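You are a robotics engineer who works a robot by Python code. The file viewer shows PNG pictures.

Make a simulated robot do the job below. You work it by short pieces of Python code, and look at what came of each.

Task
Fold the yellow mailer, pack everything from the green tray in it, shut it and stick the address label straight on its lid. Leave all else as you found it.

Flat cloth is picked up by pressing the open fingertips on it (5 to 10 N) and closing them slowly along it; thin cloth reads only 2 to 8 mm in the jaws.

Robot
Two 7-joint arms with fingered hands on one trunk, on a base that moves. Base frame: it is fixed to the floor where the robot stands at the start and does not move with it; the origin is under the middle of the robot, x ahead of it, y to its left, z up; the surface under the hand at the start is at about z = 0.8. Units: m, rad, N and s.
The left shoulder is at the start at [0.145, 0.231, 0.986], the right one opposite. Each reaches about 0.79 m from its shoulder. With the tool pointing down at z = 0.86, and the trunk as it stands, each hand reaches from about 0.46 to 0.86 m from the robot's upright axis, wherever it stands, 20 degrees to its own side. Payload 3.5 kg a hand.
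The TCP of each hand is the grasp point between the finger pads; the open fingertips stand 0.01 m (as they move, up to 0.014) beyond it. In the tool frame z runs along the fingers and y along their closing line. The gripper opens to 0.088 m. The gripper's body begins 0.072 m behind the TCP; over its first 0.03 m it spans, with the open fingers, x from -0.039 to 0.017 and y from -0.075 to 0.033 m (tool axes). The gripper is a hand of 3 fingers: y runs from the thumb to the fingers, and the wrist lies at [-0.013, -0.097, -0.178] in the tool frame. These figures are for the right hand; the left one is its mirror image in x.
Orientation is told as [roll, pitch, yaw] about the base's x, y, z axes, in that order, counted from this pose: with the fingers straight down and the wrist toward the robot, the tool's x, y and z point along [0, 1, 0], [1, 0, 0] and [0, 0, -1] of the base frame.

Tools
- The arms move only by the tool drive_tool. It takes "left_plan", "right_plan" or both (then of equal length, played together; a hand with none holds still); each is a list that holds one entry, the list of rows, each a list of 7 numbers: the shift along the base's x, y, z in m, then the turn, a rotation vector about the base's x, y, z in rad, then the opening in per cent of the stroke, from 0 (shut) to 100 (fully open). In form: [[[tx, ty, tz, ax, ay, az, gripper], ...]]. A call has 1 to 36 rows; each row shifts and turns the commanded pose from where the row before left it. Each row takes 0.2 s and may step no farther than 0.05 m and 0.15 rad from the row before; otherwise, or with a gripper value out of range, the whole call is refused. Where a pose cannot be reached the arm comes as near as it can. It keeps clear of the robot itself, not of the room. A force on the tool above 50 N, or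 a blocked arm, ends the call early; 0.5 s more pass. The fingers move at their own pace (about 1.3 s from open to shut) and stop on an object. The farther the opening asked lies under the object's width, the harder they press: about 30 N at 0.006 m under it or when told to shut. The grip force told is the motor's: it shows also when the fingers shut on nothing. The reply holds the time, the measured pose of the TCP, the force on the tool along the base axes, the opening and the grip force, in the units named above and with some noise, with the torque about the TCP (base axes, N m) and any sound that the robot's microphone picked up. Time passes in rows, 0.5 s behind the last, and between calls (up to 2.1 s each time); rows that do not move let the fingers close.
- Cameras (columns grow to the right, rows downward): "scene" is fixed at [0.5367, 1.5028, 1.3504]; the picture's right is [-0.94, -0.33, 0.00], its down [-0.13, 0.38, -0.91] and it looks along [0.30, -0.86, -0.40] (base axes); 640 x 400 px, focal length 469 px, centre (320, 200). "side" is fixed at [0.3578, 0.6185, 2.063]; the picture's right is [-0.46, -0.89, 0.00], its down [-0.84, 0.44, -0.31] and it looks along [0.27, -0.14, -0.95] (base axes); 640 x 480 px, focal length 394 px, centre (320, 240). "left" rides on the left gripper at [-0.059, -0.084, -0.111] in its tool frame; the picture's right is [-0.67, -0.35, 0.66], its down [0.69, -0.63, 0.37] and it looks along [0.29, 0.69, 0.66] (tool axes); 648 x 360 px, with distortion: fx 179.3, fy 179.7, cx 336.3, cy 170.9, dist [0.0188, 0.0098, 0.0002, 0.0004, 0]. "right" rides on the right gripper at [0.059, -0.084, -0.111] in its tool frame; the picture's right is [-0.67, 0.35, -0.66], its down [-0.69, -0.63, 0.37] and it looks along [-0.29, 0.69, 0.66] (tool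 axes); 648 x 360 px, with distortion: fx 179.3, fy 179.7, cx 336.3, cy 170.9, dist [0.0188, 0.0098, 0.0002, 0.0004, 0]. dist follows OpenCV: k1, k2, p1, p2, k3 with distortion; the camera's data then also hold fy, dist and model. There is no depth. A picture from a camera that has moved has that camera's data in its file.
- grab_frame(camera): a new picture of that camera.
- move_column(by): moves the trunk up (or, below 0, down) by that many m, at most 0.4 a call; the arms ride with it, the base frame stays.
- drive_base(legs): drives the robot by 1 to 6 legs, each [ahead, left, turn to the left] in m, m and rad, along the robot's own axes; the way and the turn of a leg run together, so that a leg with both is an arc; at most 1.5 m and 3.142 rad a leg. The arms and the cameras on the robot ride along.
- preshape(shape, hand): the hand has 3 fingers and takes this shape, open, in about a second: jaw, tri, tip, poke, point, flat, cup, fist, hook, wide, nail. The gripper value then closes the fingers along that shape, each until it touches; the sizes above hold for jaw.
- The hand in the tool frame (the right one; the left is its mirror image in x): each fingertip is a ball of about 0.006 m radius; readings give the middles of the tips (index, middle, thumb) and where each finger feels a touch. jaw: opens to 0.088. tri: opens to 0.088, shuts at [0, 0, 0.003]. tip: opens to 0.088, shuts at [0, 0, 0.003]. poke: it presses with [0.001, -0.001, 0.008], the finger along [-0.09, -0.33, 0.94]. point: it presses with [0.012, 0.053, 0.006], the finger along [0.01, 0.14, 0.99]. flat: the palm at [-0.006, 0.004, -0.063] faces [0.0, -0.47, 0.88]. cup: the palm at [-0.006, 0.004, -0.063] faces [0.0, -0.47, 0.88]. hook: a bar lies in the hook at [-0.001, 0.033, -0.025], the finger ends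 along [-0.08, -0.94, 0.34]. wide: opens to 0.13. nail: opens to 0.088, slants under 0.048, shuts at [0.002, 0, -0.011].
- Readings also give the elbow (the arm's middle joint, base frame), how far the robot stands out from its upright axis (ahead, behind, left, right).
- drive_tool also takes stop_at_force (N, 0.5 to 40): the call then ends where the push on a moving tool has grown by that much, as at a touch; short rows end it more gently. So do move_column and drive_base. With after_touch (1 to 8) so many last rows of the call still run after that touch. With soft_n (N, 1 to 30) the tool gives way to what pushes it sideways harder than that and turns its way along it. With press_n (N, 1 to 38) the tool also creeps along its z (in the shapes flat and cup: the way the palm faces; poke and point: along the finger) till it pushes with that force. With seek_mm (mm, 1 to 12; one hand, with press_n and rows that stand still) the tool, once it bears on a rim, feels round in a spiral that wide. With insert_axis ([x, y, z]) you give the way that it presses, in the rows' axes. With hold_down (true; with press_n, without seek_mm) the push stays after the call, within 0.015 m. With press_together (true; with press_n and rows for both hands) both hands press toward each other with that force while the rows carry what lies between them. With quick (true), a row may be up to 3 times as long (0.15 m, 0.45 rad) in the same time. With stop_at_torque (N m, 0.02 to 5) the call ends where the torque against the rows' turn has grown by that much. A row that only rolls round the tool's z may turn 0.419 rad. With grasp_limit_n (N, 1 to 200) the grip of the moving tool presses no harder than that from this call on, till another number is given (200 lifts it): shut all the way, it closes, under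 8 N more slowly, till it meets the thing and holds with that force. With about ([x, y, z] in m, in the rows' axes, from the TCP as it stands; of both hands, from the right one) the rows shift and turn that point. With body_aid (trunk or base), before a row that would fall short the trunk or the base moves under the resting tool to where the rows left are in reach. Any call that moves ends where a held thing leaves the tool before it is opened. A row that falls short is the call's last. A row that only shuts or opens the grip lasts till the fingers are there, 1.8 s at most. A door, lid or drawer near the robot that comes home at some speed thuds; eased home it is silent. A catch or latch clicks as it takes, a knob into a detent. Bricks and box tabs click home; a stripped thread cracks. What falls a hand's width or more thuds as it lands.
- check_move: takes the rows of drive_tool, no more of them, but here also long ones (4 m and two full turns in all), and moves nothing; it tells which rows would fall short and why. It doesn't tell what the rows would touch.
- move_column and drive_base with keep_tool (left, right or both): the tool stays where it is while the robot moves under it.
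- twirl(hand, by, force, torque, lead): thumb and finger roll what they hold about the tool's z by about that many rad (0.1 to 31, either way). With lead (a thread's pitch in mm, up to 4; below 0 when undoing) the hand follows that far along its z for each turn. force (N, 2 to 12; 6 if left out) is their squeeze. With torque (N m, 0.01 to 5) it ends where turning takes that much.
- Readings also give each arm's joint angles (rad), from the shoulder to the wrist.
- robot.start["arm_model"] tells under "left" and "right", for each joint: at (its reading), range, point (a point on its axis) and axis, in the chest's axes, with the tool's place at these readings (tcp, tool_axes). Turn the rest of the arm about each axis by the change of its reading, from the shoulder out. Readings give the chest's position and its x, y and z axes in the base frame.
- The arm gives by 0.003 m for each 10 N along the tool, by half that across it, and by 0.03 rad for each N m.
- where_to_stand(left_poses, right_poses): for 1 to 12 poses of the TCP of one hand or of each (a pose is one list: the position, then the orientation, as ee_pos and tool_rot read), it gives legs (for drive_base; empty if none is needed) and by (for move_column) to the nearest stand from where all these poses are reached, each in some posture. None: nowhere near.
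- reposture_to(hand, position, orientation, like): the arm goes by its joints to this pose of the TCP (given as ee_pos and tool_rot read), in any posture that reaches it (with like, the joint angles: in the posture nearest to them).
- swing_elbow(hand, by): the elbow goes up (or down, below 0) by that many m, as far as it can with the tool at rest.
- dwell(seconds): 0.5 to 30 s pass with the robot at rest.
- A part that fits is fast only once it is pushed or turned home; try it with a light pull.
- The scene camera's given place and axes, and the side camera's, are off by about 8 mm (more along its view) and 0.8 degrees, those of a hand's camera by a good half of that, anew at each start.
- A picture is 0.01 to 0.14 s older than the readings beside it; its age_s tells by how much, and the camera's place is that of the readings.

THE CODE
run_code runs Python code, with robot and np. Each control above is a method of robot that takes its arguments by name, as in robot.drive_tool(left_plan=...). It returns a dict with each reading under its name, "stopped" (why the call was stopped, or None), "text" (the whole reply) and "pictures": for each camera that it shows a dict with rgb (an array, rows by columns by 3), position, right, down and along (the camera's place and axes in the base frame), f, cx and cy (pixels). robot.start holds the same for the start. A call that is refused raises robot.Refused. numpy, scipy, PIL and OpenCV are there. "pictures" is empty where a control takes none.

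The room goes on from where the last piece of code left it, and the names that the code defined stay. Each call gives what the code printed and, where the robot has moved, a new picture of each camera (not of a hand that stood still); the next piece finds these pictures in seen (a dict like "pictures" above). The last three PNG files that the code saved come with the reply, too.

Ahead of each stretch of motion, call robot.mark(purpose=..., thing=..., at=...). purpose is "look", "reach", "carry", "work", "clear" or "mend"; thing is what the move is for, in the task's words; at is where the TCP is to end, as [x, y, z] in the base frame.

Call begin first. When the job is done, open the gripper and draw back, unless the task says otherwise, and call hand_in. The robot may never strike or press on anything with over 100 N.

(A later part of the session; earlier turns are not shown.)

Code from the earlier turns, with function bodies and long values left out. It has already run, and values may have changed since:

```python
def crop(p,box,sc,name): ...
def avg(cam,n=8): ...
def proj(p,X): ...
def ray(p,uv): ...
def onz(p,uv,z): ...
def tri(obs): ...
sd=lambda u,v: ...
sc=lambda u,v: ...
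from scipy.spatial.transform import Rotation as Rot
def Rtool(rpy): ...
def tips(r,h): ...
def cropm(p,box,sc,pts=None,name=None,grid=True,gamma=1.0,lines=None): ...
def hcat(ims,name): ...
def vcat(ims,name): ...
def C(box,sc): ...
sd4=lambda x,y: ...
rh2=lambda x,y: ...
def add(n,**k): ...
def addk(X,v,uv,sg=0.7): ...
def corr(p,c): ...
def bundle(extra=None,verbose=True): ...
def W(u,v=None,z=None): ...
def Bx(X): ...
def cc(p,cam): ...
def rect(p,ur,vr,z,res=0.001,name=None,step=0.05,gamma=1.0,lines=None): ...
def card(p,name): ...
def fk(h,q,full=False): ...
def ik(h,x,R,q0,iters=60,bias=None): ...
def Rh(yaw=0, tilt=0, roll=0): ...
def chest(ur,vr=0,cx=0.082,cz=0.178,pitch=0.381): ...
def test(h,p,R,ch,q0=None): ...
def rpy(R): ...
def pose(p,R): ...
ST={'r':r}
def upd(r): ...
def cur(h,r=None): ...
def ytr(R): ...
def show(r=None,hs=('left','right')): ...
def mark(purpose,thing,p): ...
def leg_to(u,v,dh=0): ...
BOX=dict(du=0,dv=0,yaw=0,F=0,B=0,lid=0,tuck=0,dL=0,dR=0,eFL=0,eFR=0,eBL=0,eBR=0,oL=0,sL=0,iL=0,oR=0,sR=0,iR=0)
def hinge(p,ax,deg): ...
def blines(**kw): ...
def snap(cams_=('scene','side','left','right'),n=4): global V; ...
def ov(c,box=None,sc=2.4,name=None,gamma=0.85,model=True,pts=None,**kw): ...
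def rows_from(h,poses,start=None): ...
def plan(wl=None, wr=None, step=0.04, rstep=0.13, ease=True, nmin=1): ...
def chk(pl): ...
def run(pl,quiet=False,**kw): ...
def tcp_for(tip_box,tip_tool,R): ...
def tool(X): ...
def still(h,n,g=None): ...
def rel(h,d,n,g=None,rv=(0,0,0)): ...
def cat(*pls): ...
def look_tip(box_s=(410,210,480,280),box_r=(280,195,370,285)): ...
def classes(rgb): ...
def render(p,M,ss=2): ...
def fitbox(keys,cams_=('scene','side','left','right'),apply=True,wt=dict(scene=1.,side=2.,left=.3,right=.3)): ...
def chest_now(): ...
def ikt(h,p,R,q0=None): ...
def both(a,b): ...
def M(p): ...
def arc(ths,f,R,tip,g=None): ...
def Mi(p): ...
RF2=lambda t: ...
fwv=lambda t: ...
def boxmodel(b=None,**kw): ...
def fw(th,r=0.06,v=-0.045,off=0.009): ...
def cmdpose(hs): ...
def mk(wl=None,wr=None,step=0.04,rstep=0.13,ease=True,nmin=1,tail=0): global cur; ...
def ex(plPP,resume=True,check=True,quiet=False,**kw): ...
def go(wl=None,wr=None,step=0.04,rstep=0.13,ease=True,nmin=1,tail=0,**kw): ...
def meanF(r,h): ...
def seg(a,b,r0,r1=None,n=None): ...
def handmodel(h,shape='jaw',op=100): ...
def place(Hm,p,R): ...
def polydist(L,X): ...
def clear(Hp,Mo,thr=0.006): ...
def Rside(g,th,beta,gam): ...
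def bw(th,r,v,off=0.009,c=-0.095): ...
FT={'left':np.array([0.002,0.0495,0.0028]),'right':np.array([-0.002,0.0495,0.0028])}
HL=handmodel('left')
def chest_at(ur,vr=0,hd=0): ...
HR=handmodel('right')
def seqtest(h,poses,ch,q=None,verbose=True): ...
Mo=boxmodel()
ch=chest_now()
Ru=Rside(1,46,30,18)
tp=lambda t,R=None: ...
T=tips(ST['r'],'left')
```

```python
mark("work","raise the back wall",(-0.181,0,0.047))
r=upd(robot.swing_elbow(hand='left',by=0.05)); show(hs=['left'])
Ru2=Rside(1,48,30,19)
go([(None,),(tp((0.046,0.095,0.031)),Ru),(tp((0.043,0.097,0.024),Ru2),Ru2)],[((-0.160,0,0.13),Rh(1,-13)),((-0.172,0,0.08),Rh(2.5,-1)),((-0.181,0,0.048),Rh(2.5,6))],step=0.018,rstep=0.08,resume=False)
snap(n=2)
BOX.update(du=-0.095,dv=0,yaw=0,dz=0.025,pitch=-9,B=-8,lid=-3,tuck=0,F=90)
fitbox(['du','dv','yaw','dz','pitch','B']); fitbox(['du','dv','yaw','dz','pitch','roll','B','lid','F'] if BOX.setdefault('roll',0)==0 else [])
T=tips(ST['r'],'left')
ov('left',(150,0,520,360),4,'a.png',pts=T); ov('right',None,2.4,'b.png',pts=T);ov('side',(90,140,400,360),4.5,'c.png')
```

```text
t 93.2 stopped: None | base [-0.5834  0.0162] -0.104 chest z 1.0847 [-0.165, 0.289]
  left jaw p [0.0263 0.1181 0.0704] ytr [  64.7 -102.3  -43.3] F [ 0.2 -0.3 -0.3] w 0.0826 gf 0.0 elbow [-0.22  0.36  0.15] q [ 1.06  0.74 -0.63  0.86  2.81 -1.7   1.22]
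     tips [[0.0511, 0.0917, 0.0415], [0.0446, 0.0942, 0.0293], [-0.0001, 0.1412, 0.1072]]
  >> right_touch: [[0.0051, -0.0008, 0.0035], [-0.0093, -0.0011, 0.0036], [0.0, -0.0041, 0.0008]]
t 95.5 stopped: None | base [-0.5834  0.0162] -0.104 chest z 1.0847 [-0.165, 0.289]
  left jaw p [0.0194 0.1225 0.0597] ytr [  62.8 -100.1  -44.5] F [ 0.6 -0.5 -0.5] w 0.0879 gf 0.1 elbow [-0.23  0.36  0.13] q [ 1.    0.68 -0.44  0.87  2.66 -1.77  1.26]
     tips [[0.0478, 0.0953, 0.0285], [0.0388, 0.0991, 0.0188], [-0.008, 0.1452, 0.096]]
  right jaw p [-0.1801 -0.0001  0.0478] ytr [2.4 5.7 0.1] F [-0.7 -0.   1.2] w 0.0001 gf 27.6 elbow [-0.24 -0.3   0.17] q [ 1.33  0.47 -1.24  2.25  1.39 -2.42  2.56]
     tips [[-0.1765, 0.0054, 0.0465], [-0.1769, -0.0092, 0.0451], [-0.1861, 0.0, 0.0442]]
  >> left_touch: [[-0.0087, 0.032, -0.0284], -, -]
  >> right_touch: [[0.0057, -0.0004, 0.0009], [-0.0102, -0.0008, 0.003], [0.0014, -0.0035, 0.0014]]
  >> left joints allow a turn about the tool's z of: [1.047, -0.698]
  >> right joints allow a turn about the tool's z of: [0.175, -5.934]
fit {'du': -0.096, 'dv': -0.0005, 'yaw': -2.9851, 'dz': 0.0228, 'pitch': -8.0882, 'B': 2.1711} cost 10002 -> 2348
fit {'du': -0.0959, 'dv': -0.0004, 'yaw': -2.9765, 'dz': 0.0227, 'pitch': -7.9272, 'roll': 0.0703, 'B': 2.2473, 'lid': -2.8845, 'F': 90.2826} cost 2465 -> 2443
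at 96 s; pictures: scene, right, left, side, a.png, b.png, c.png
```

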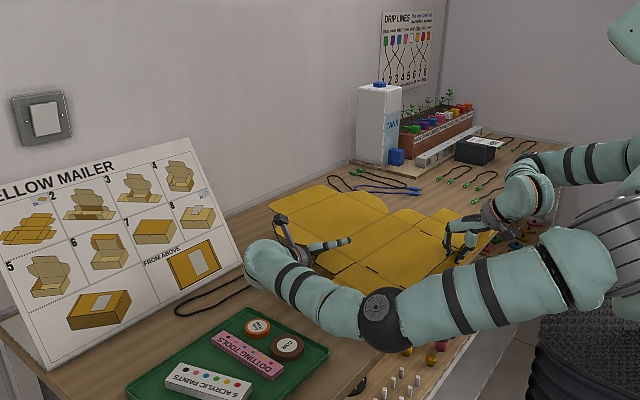

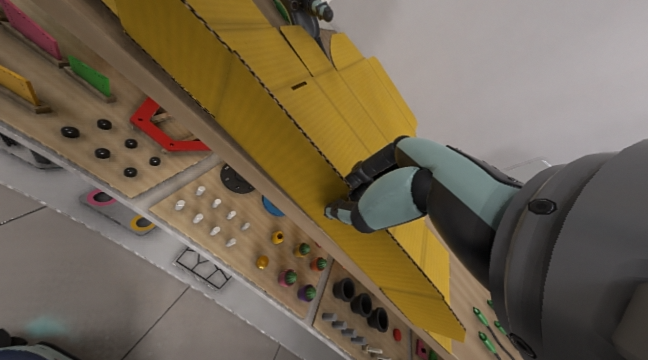

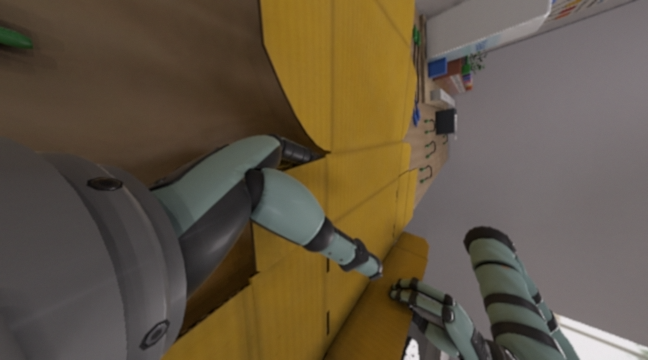

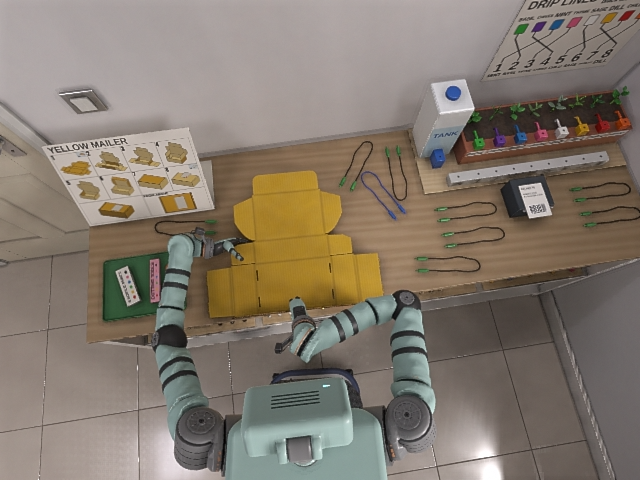

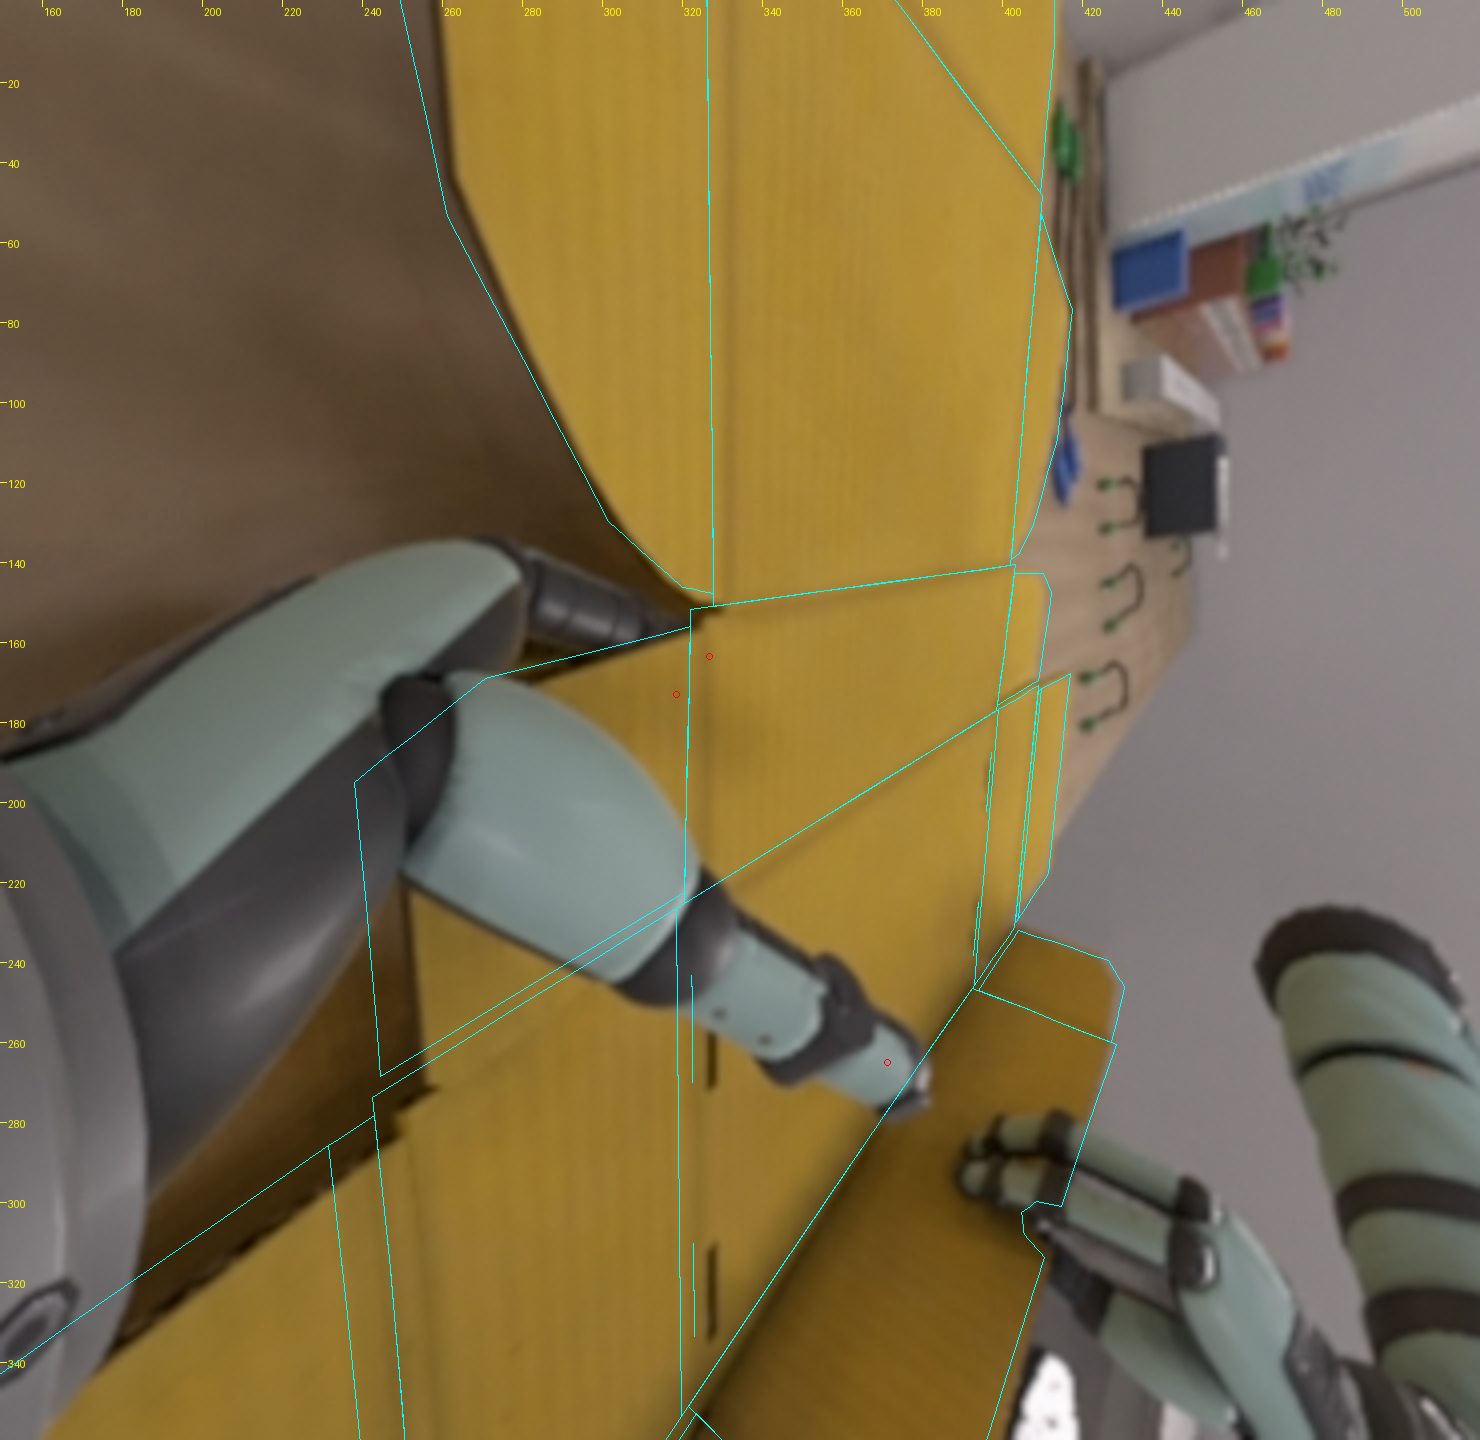

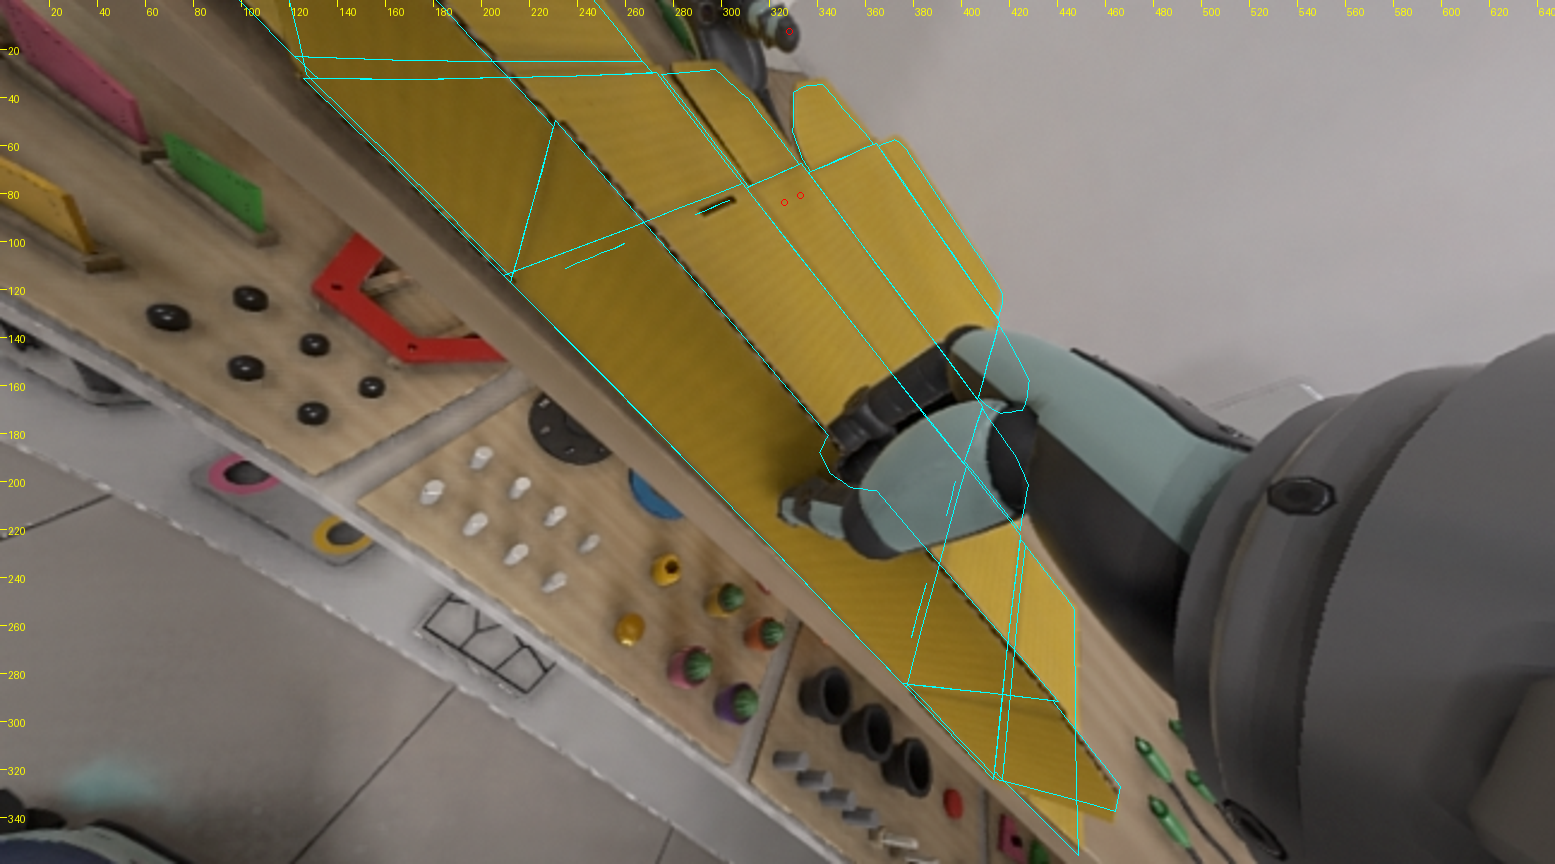

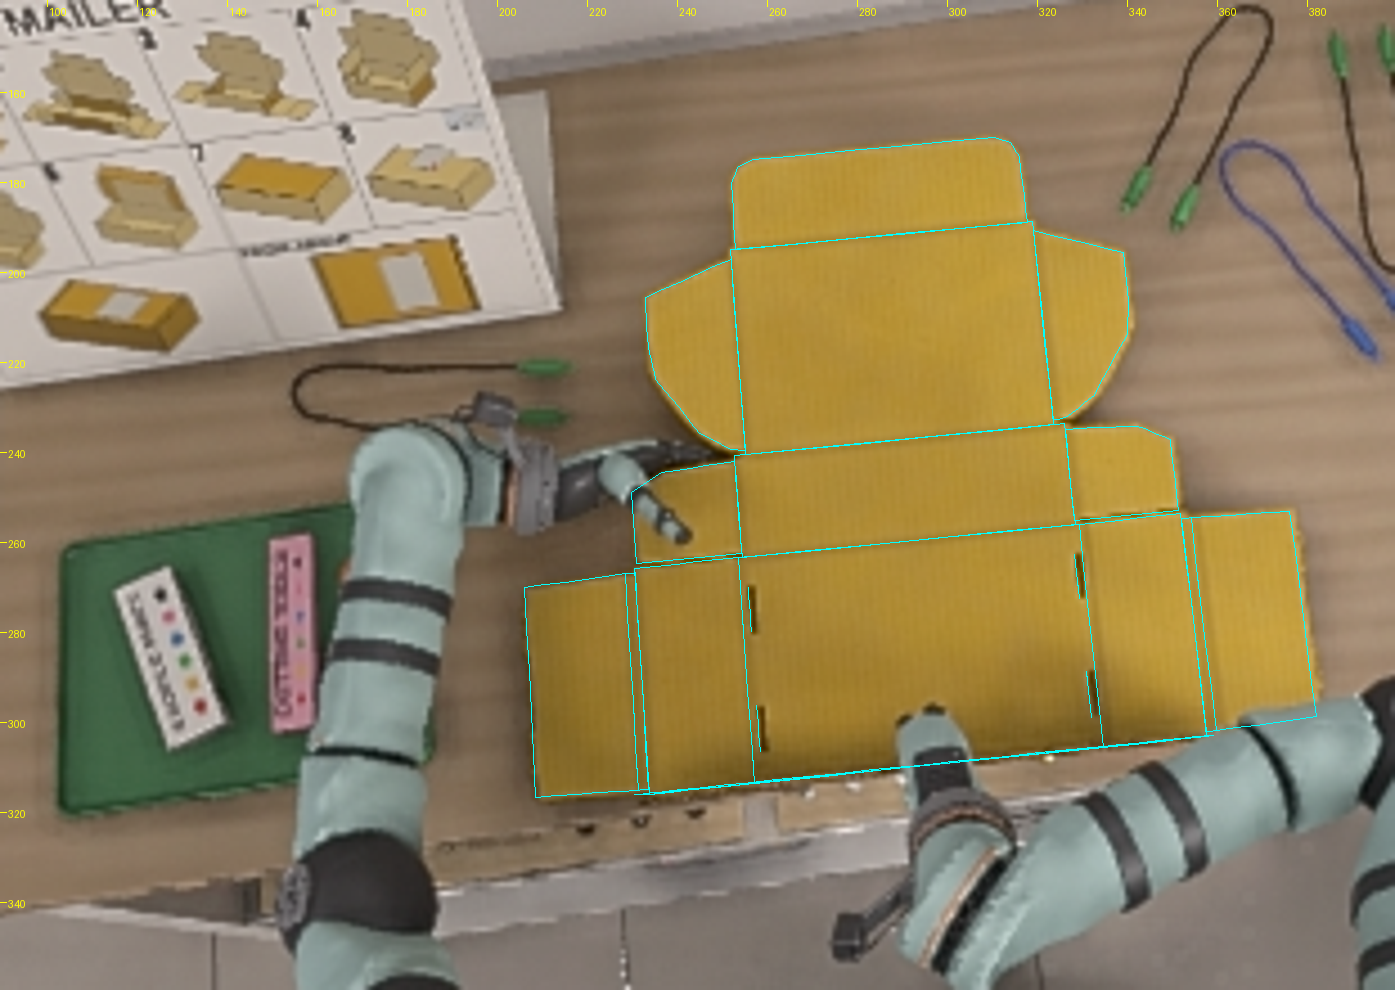

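```python
Hh=np.array([-0.175,0.018,0.0]); Rhh=Rh(0,0)
mark("work","hold the mailer's floor down",Hh+[0,0,0.012])
go(None,[((-0.180,0,0.048),Rh(2.5,6),40),((-0.179,0.002,0.046),Rh(2,5),85),(Hh+[0,-0.006,0.034],Rhh,100),(Hh+[0,0,0.021],Rhh,100)],step=0.012,nmin=6,grasp_limit_n=200)
r=run(cat(rel('right',(0,0,-0.006),2),still('right',6)),press_n=28,hold_down=True,quiet=True); show()
snap(n=2)
BOX.update(dz=0,pitch=0,roll=0,B=28,lid=-3,tuck=0,F=85)
fitbox(['du','dv','yaw','B','lid','F'])
T=tips(ST['r'],'left'); print(Mi(Bx(T)))
ov('left',(150,0,520,360),4,'a.png',pts=T); ov('right',None,2.4,'b.png',pts=T)
```

```text
t 97.3 stopped: None | base [-0.5834  0.0162] -0.104 chest z 1.0847 [-0.165, 0.289]
  right jaw p [-0.174   0.0169  0.0207] ytr [0.1 0.1 0.1] F [-1.  -0.   1.9] w 0.0793 gf 0.0 elbow [-0.24 -0.28  0.16] q [ 1.31  0.41 -1.23  2.11  1.38 -2.34  2.5 ]
     tips [[-0.1266, 0.022, 0.0177], [-0.1275, 0.0077, 0.0181], [-0.2208, 0.0168, 0.0184]]
  >> left_touch: [[-0.0103, 0.031, -0.0317], -, -]
  >> right_touch: [-, [-0.0103, 0.0467, 0.0105], -]
  >> right joints allow a turn about the tool's z of: [0.175, -5.76]
t 99.5 stopped: None | base [-0.5834  0.0162] -0.104 chest z 1.085 [-0.165, 0.289]
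  left jaw p [0.0175 0.1215 0.0592] ytr [  62.7 -100.1  -44.4] F [ 0.7 -0.4 -6.9] w 0.0852 gf 0.1 elbow [-0.22  0.36  0.13] q [ 1.01  0.68 -0.44  0.86  2.66 -1.78  1.26]
     tips [[0.0454, 0.095, 0.028], [0.0369, 0.0982, 0.0182], [-0.0097, 0.1443, 0.0956]]
  right jaw p [-0.1743  0.019   0.0122] ytr [-0.1  2.9  0. ] F [-5.4 -0.2 26. ] w 0.0856 gf 0.1 elbow [-0.25 -0.28  0.15] q [ 1.28  0.4  -1.27  2.11  1.29 -2.33  2.49]
     tips [[-0.1253, 0.0236, 0.0126], [-0.1229, 0.0098, 0.0123], [-0.2243, 0.019, 0.0094]]
  >> left_mean force: [0.64, -0.56, -5.95]
  >> left_touch: [[-0.0063, 0.0477, 0.003], -, -]
  >> right_mean force: [-5.89, 1.5, 23.6]
  >> right_still pressing with: 28
  >> right_touch: [-, [-0.0096, 0.0535, 0.009], -]
  >> right joints allow a turn about the tool's z of: [0.175, -5.76]
fit {'du': -0.0912, 'dv': -0.0012, 'yaw': -3.2539, 'B': 28.9141, 'lid': -7.2643, 'F': 78.9832} cost 3916 -> 2168
[[0.131  0.1038 0.028 ]
 [0.1222 0.1065 0.0182]
 [0.0731 0.1499 0.0956]]
at 99 s; pictures: scene, right, side, a.png, b.png
```

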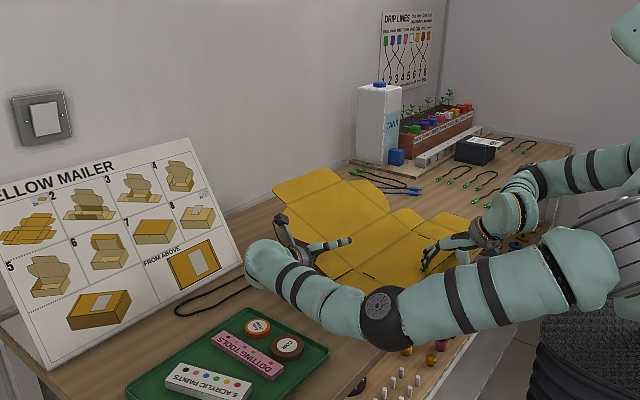

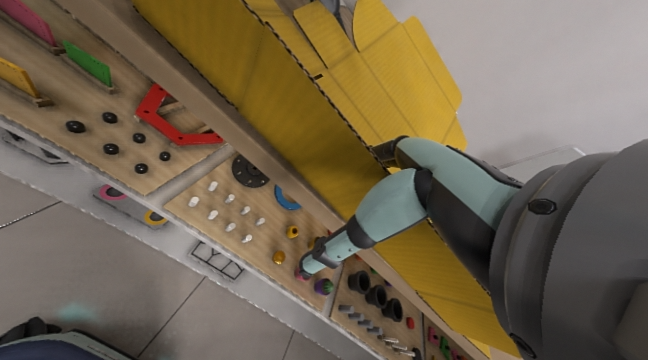

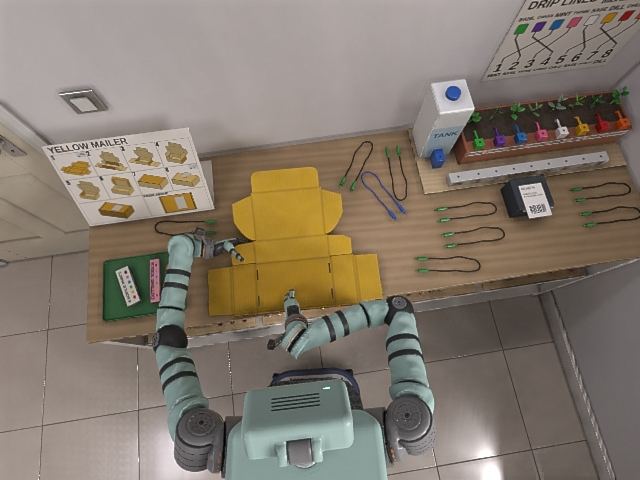

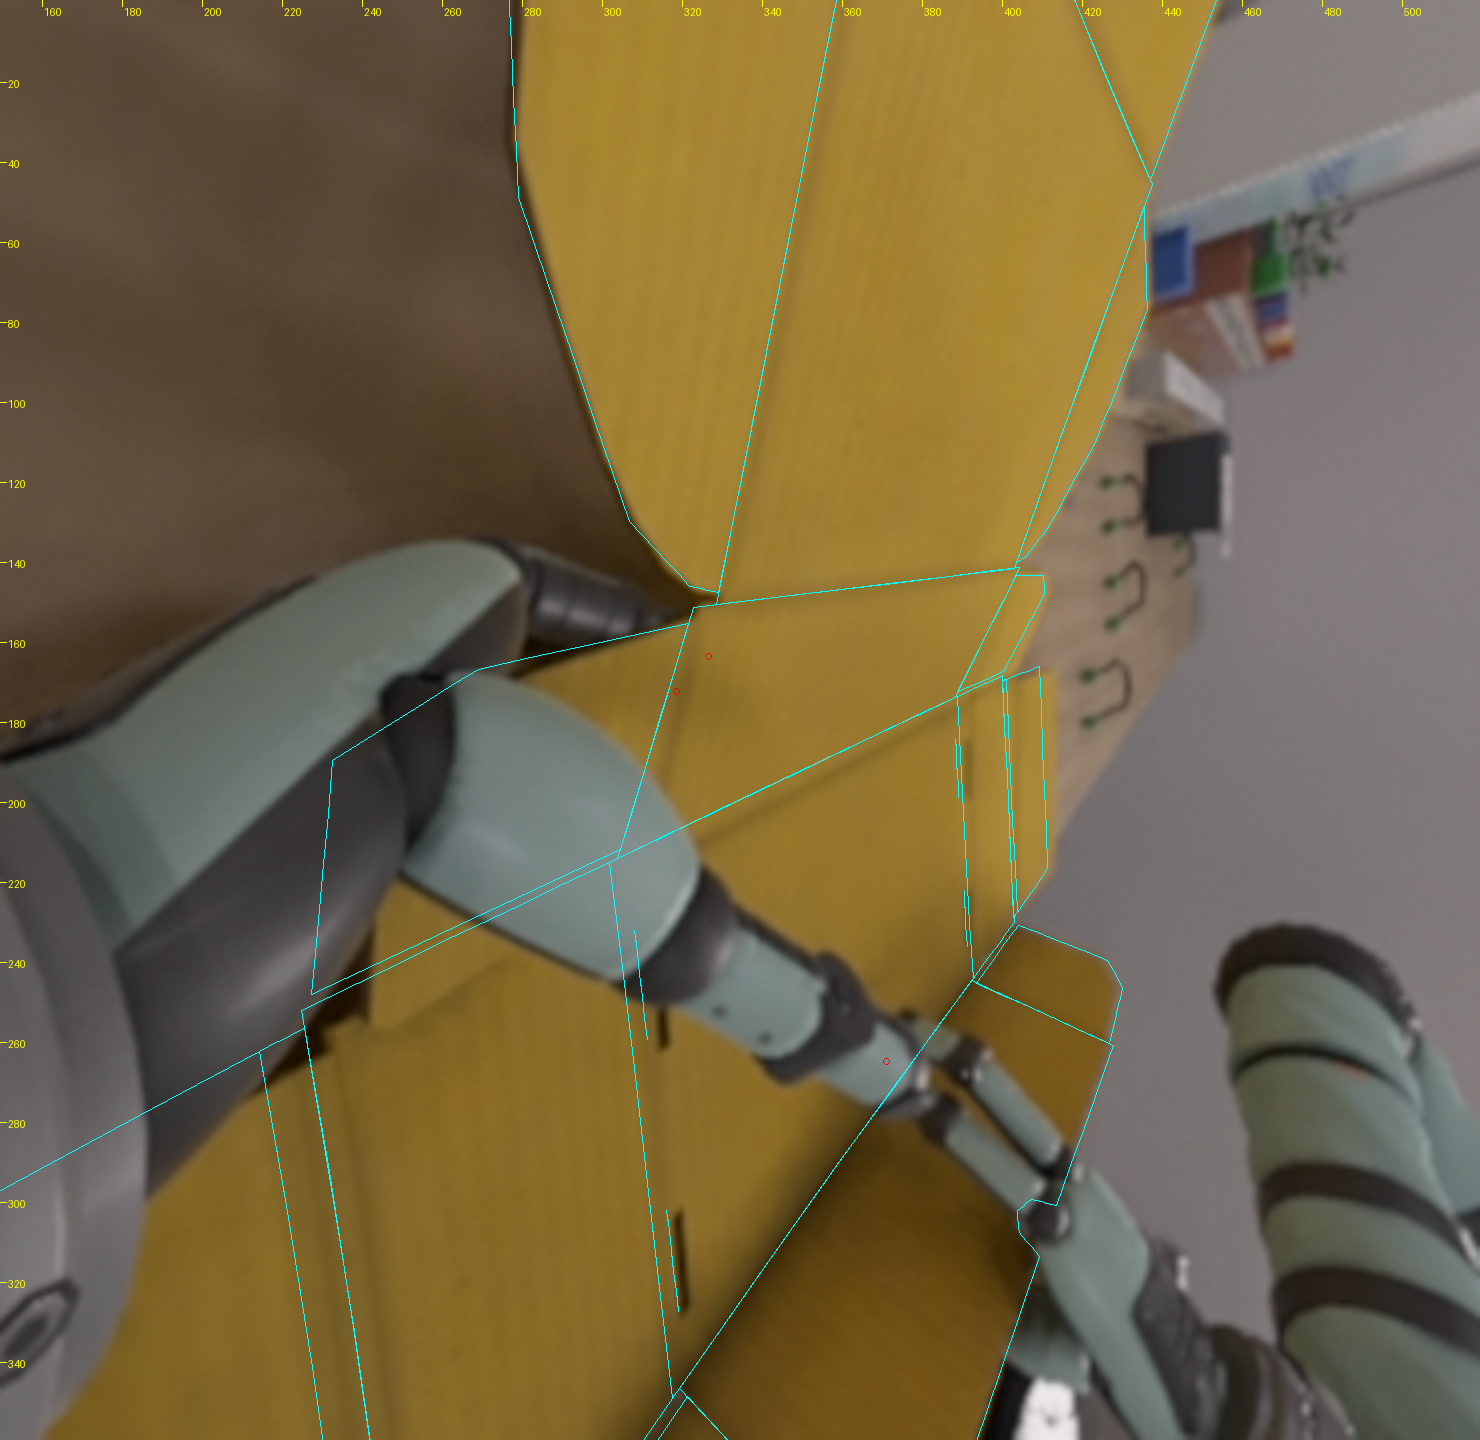

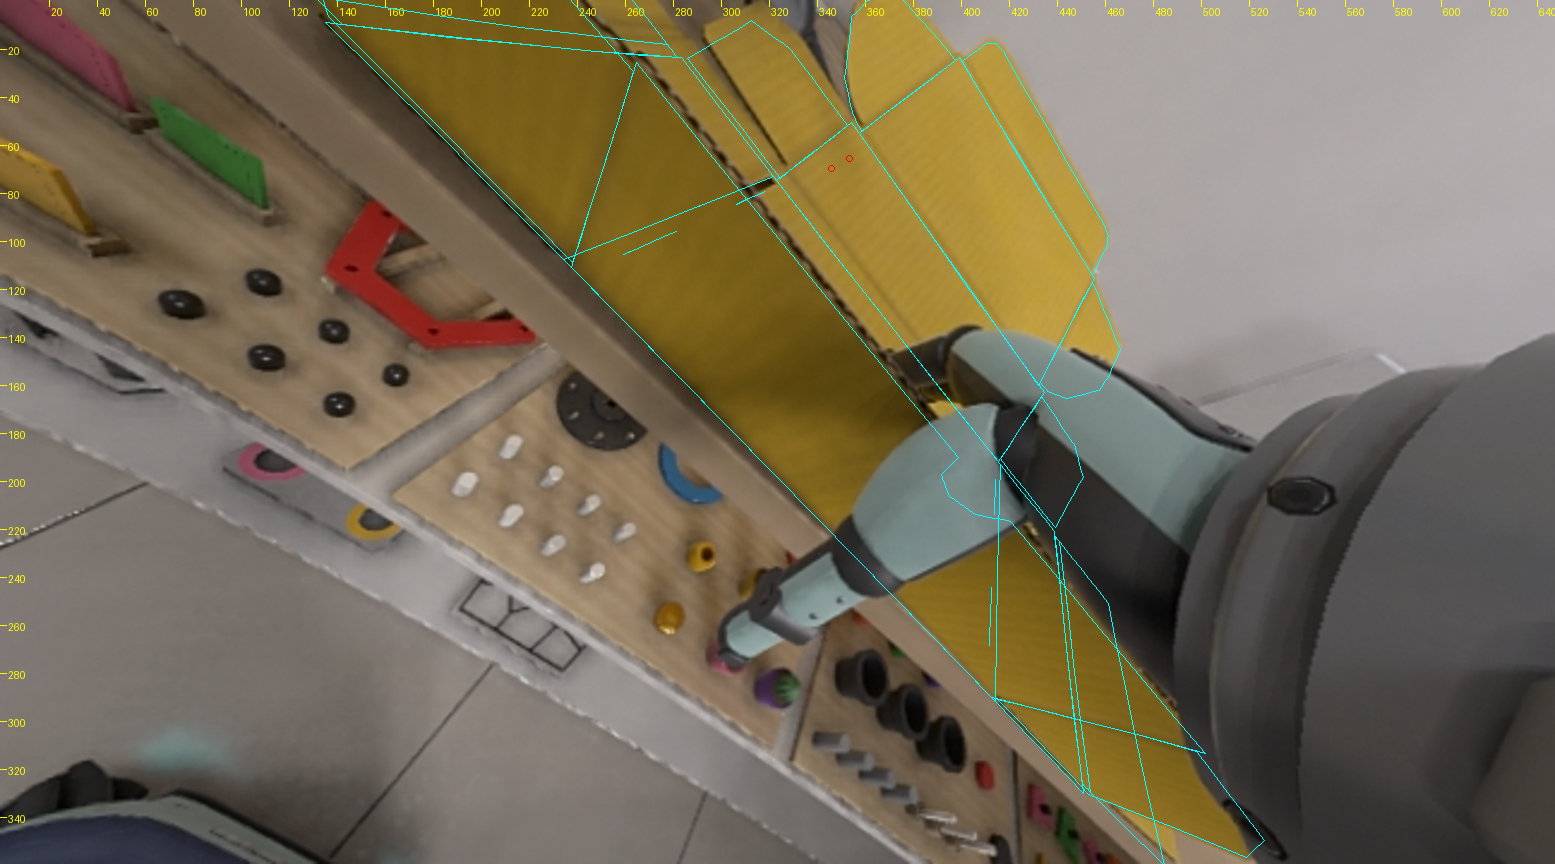

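```python
r=run(still('right',4),press_n=35,hold_down=True,quiet=True); show()
BOX.update(dz=0.004,pitch=-1.5,B=25,F=85,lid=-4)
snap(n=2); fitbox(['du','dv','yaw','dz','pitch','B','lid','F'])
def Rz(d): return Rot.from_euler('z',d,degrees=True).as_matrix()
def bpose(th,r=0.058,v=0.102):
    thh=np.interp(th,[25,60,90,115,135],[48,64,85,100,106]); R=Rz(BOX['yaw'])@Rside(1,thh,30,20)
    off=0.009+0.007*abs(np.sin(np.radians(th-thh)))
    return tcp_for(M(bw(th,r,v,off,c=0)),FT['left'],R),R
q=ST['r']['left_joint angles']
for th in(35,50,70,90,110,128,136):
    p,R=bpose(th); q,e,pts=test('left',p,R,chest_now(),q); Mo=boxmodel(dz=0,pitch=0,B=th,lid=0)
    print(th,round(e,3),q.round(2),pts[3].round(2),clear(place(HL,p,R),Mo,0.003),clear(place(HR,*cur('right')),Mo,0.003))
```

```text
t 100.8 stopped: None | base [-0.5834  0.0162] -0.104 chest z 1.0849 [-0.165, 0.289]
  left jaw p [0.0175 0.1213 0.0596] ytr [ 62.6 -99.8 -44.3] F [ 1.  -1.  -6.6] w 0.0853 gf 0.0 elbow [-0.23  0.36  0.13] q [ 1.01  0.68 -0.44  0.86  2.66 -1.78  1.26]
     tips [[0.0418, 0.0967, 0.0327], [0.0369, 0.0981, 0.0186], [-0.0098, 0.1439, 0.096]]
  right jaw p [-0.1724  0.0176  0.0081] ytr [-0.1  3.5 -0.1] F [-6.4 -2.1 30.9] w 0.0851 gf 0.2 elbow [-0.25 -0.28  0.15] q [ 1.27  0.4  -1.28  2.1   1.26 -2.32  2.48]
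     tips [[-0.1234, 0.0222, 0.0091], [-0.121, 0.0084, 0.0087], [-0.2224, 0.0176, 0.0047]]
  >> left_mean force: [0.68, -1.17, -7.0]
  >> left_touch: [[-0.0059, 0.0405, 0.005], -, -]
  >> right_mean force: [-6.45, 1.22, 30.17]
  >> right_still pressing with: 35
  >> right_touch: [-, [-0.009, 0.0531, 0.0093], -]
  >> right joints allow a turn about the tool's z of: [0.175, -5.76]
fit {'du': -0.0935, 'dv': -0.0017, 'yaw': -3.0923, 'dz': 0.0026, 'pitch': -0.3144, 'B': 31.7918, 'lid': 7.0074, 'F': 87.1467} cost 6950 -> 1982
35 0.0 [ 1.06  0.65 -0.45  0.77  2.66 -1.86  1.19] [-0.21  0.34  0.14] {'index-B': 2, 'middle-table': 15} {'index-base': -1, 'index-table': 3, 'middle-base': -2, 'middle-table': 2, 'palm-F': 1}
50 0.0 [ 0.98  0.7  -0.41  0.98  2.6  -1.75  1.13] [-0.23  0.37  0.13] {'index-B': 2} {'index-base': -1, 'index-table': 3, 'middle-base': -2, 'middle-table': 2, 'palm-F': 1}
70 0.0 [ 0.85  0.75 -0.34  1.23  2.49 -1.6   1.01] [-0.26  0.39  0.12] {'index-B': 2, 'middle-B': 2} {'index-base': -1, 'index-table': 3, 'middle-base': -2, 'middle-table': 2, 'palm-F': 1}
90 0.0 [ 0.71  0.76 -0.24  1.44  2.36 -1.47  0.83] [-0.29  0.41  0.09] {'middle-B': 1} {'index-base': -1, 'index-table': 3, 'middle-base': -2, 'middle-table': 2, 'palm-F': 1}
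110 0.0 [ 0.59  0.73 -0.16  1.59  2.26 -1.39  0.66] [-0.32  0.41  0.07] {'middle-B': 1} {'index-base': -1, 'index-table': 3, 'middle-base': -2, 'middle-table': 2, 'palm-F': 1}
128 0.0 [ 0.5   0.7  -0.11  1.68  2.2  -1.35  0.55] [-0.34  0.41  0.06] {'middle-B': 2} {'index-base': -1, 'index-table': 3, 'middle-base': -2, 'middle-table': 2, 'palm-F': 1}
136 0.0 [ 0.47  0.68 -0.09  1.71  2.19 -1.34  0.51] [-0.35  0.41  0.05] {'middle-B': 2} {'index-base': -1, 'index-table': 3, 'middle-base': -2, 'middle-table': 2, 'palm-F': 1}
at 101 s; pictures: scene, right, side
```

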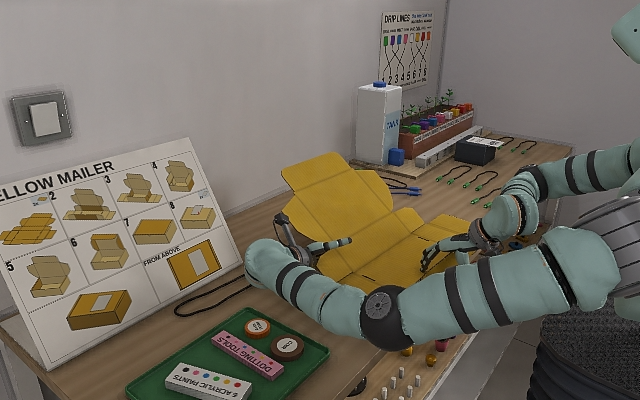

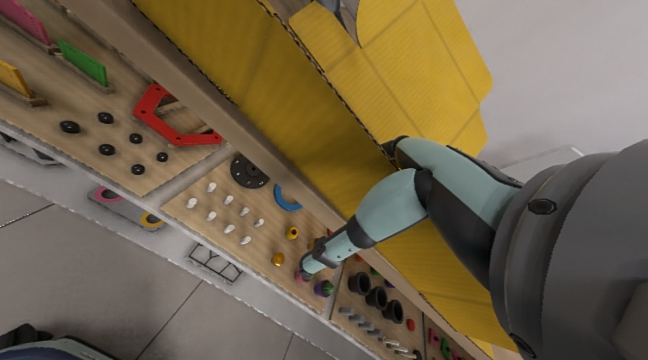

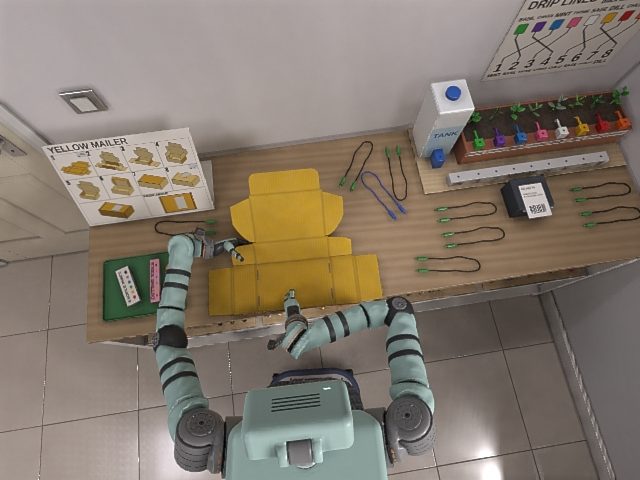

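```python
BOX.update(dz=0,pitch=0)
way=[(*bpose(t),100) for t in(42,55,70,85,100,115,128)]
mark("work","raise the back wall",way[-1][0])
go(way,None,step=0.011,rstep=0.09,tail=3,quiet=True); show()
snap(n=2); BOX.update(B=126,lid=3); fitbox(['du','dv','yaw','B','lid','F'])
T=tips(ST['r'],'left'); print(Mi(Bx(T)))
ov('left',(100,0,560,360),3.3,'a.png',pts=T); ov('scene',(240,120,520,360),5,'b.png',pts=T)
```

```text
t 104.2 stopped: None | base [-0.5834  0.0162] -0.104 chest z 1.0844 [-0.165, 0.289]
  left jaw p [-0.0778  0.1246  0.0588] ytr [-37.1   6.8 -66. ] F [ 2.4 -0.6 -0.1] w 0.0845 gf 0.1 elbow [-0.34  0.4   0.05] q [ 0.49  0.62 -0.04  1.68  2.17 -1.45  0.6 ]
     tips [[-0.0469, 0.0996, 0.0639], [-0.0342, 0.0992, 0.052], [-0.122, 0.1495, 0.0565]]
  right jaw p [-0.1724  0.0175  0.0083] ytr [-0.1  3.8 -0.1] F [-3.6 -1.6 33.5] w 0.0855 gf 0.1 elbow [-0.25 -0.28  0.15] q [ 1.27  0.4  -1.28  2.1   1.25 -2.31  2.48]
     tips [[-0.1235, 0.0221, 0.0096], [-0.1211, 0.0083, 0.0092], [-0.2224, 0.0175, 0.0046]]
  >> left_mean force: [1.8, -0.93, 1.43]
  >> left_touch: [[-0.0035, 0.0364, 0.0066], -, -]
  >> right_mean force: [-4.84, -0.21, 33.58]
  >> right_still pressing with: 35
  >> right_touch: [-, [-0.0084, 0.0535, 0.0088], -]
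  >> left joints allow a turn about the tool's z of: [1.047, -2.269]
fit {'du': -0.0919, 'dv': -0.0017, 'yaw': -3.1278, 'B': 126.4986, 'lid': 3.3016, 'F': 82.3537} cost 3216 -> 2432
[[ 0.0394  0.1036  0.0639]
 [ 0.0521  0.1039  0.052 ]
 [-0.0383  0.1494  0.0565]]
at 104 s; pictures: scene, left, side, a.png, b.png
```

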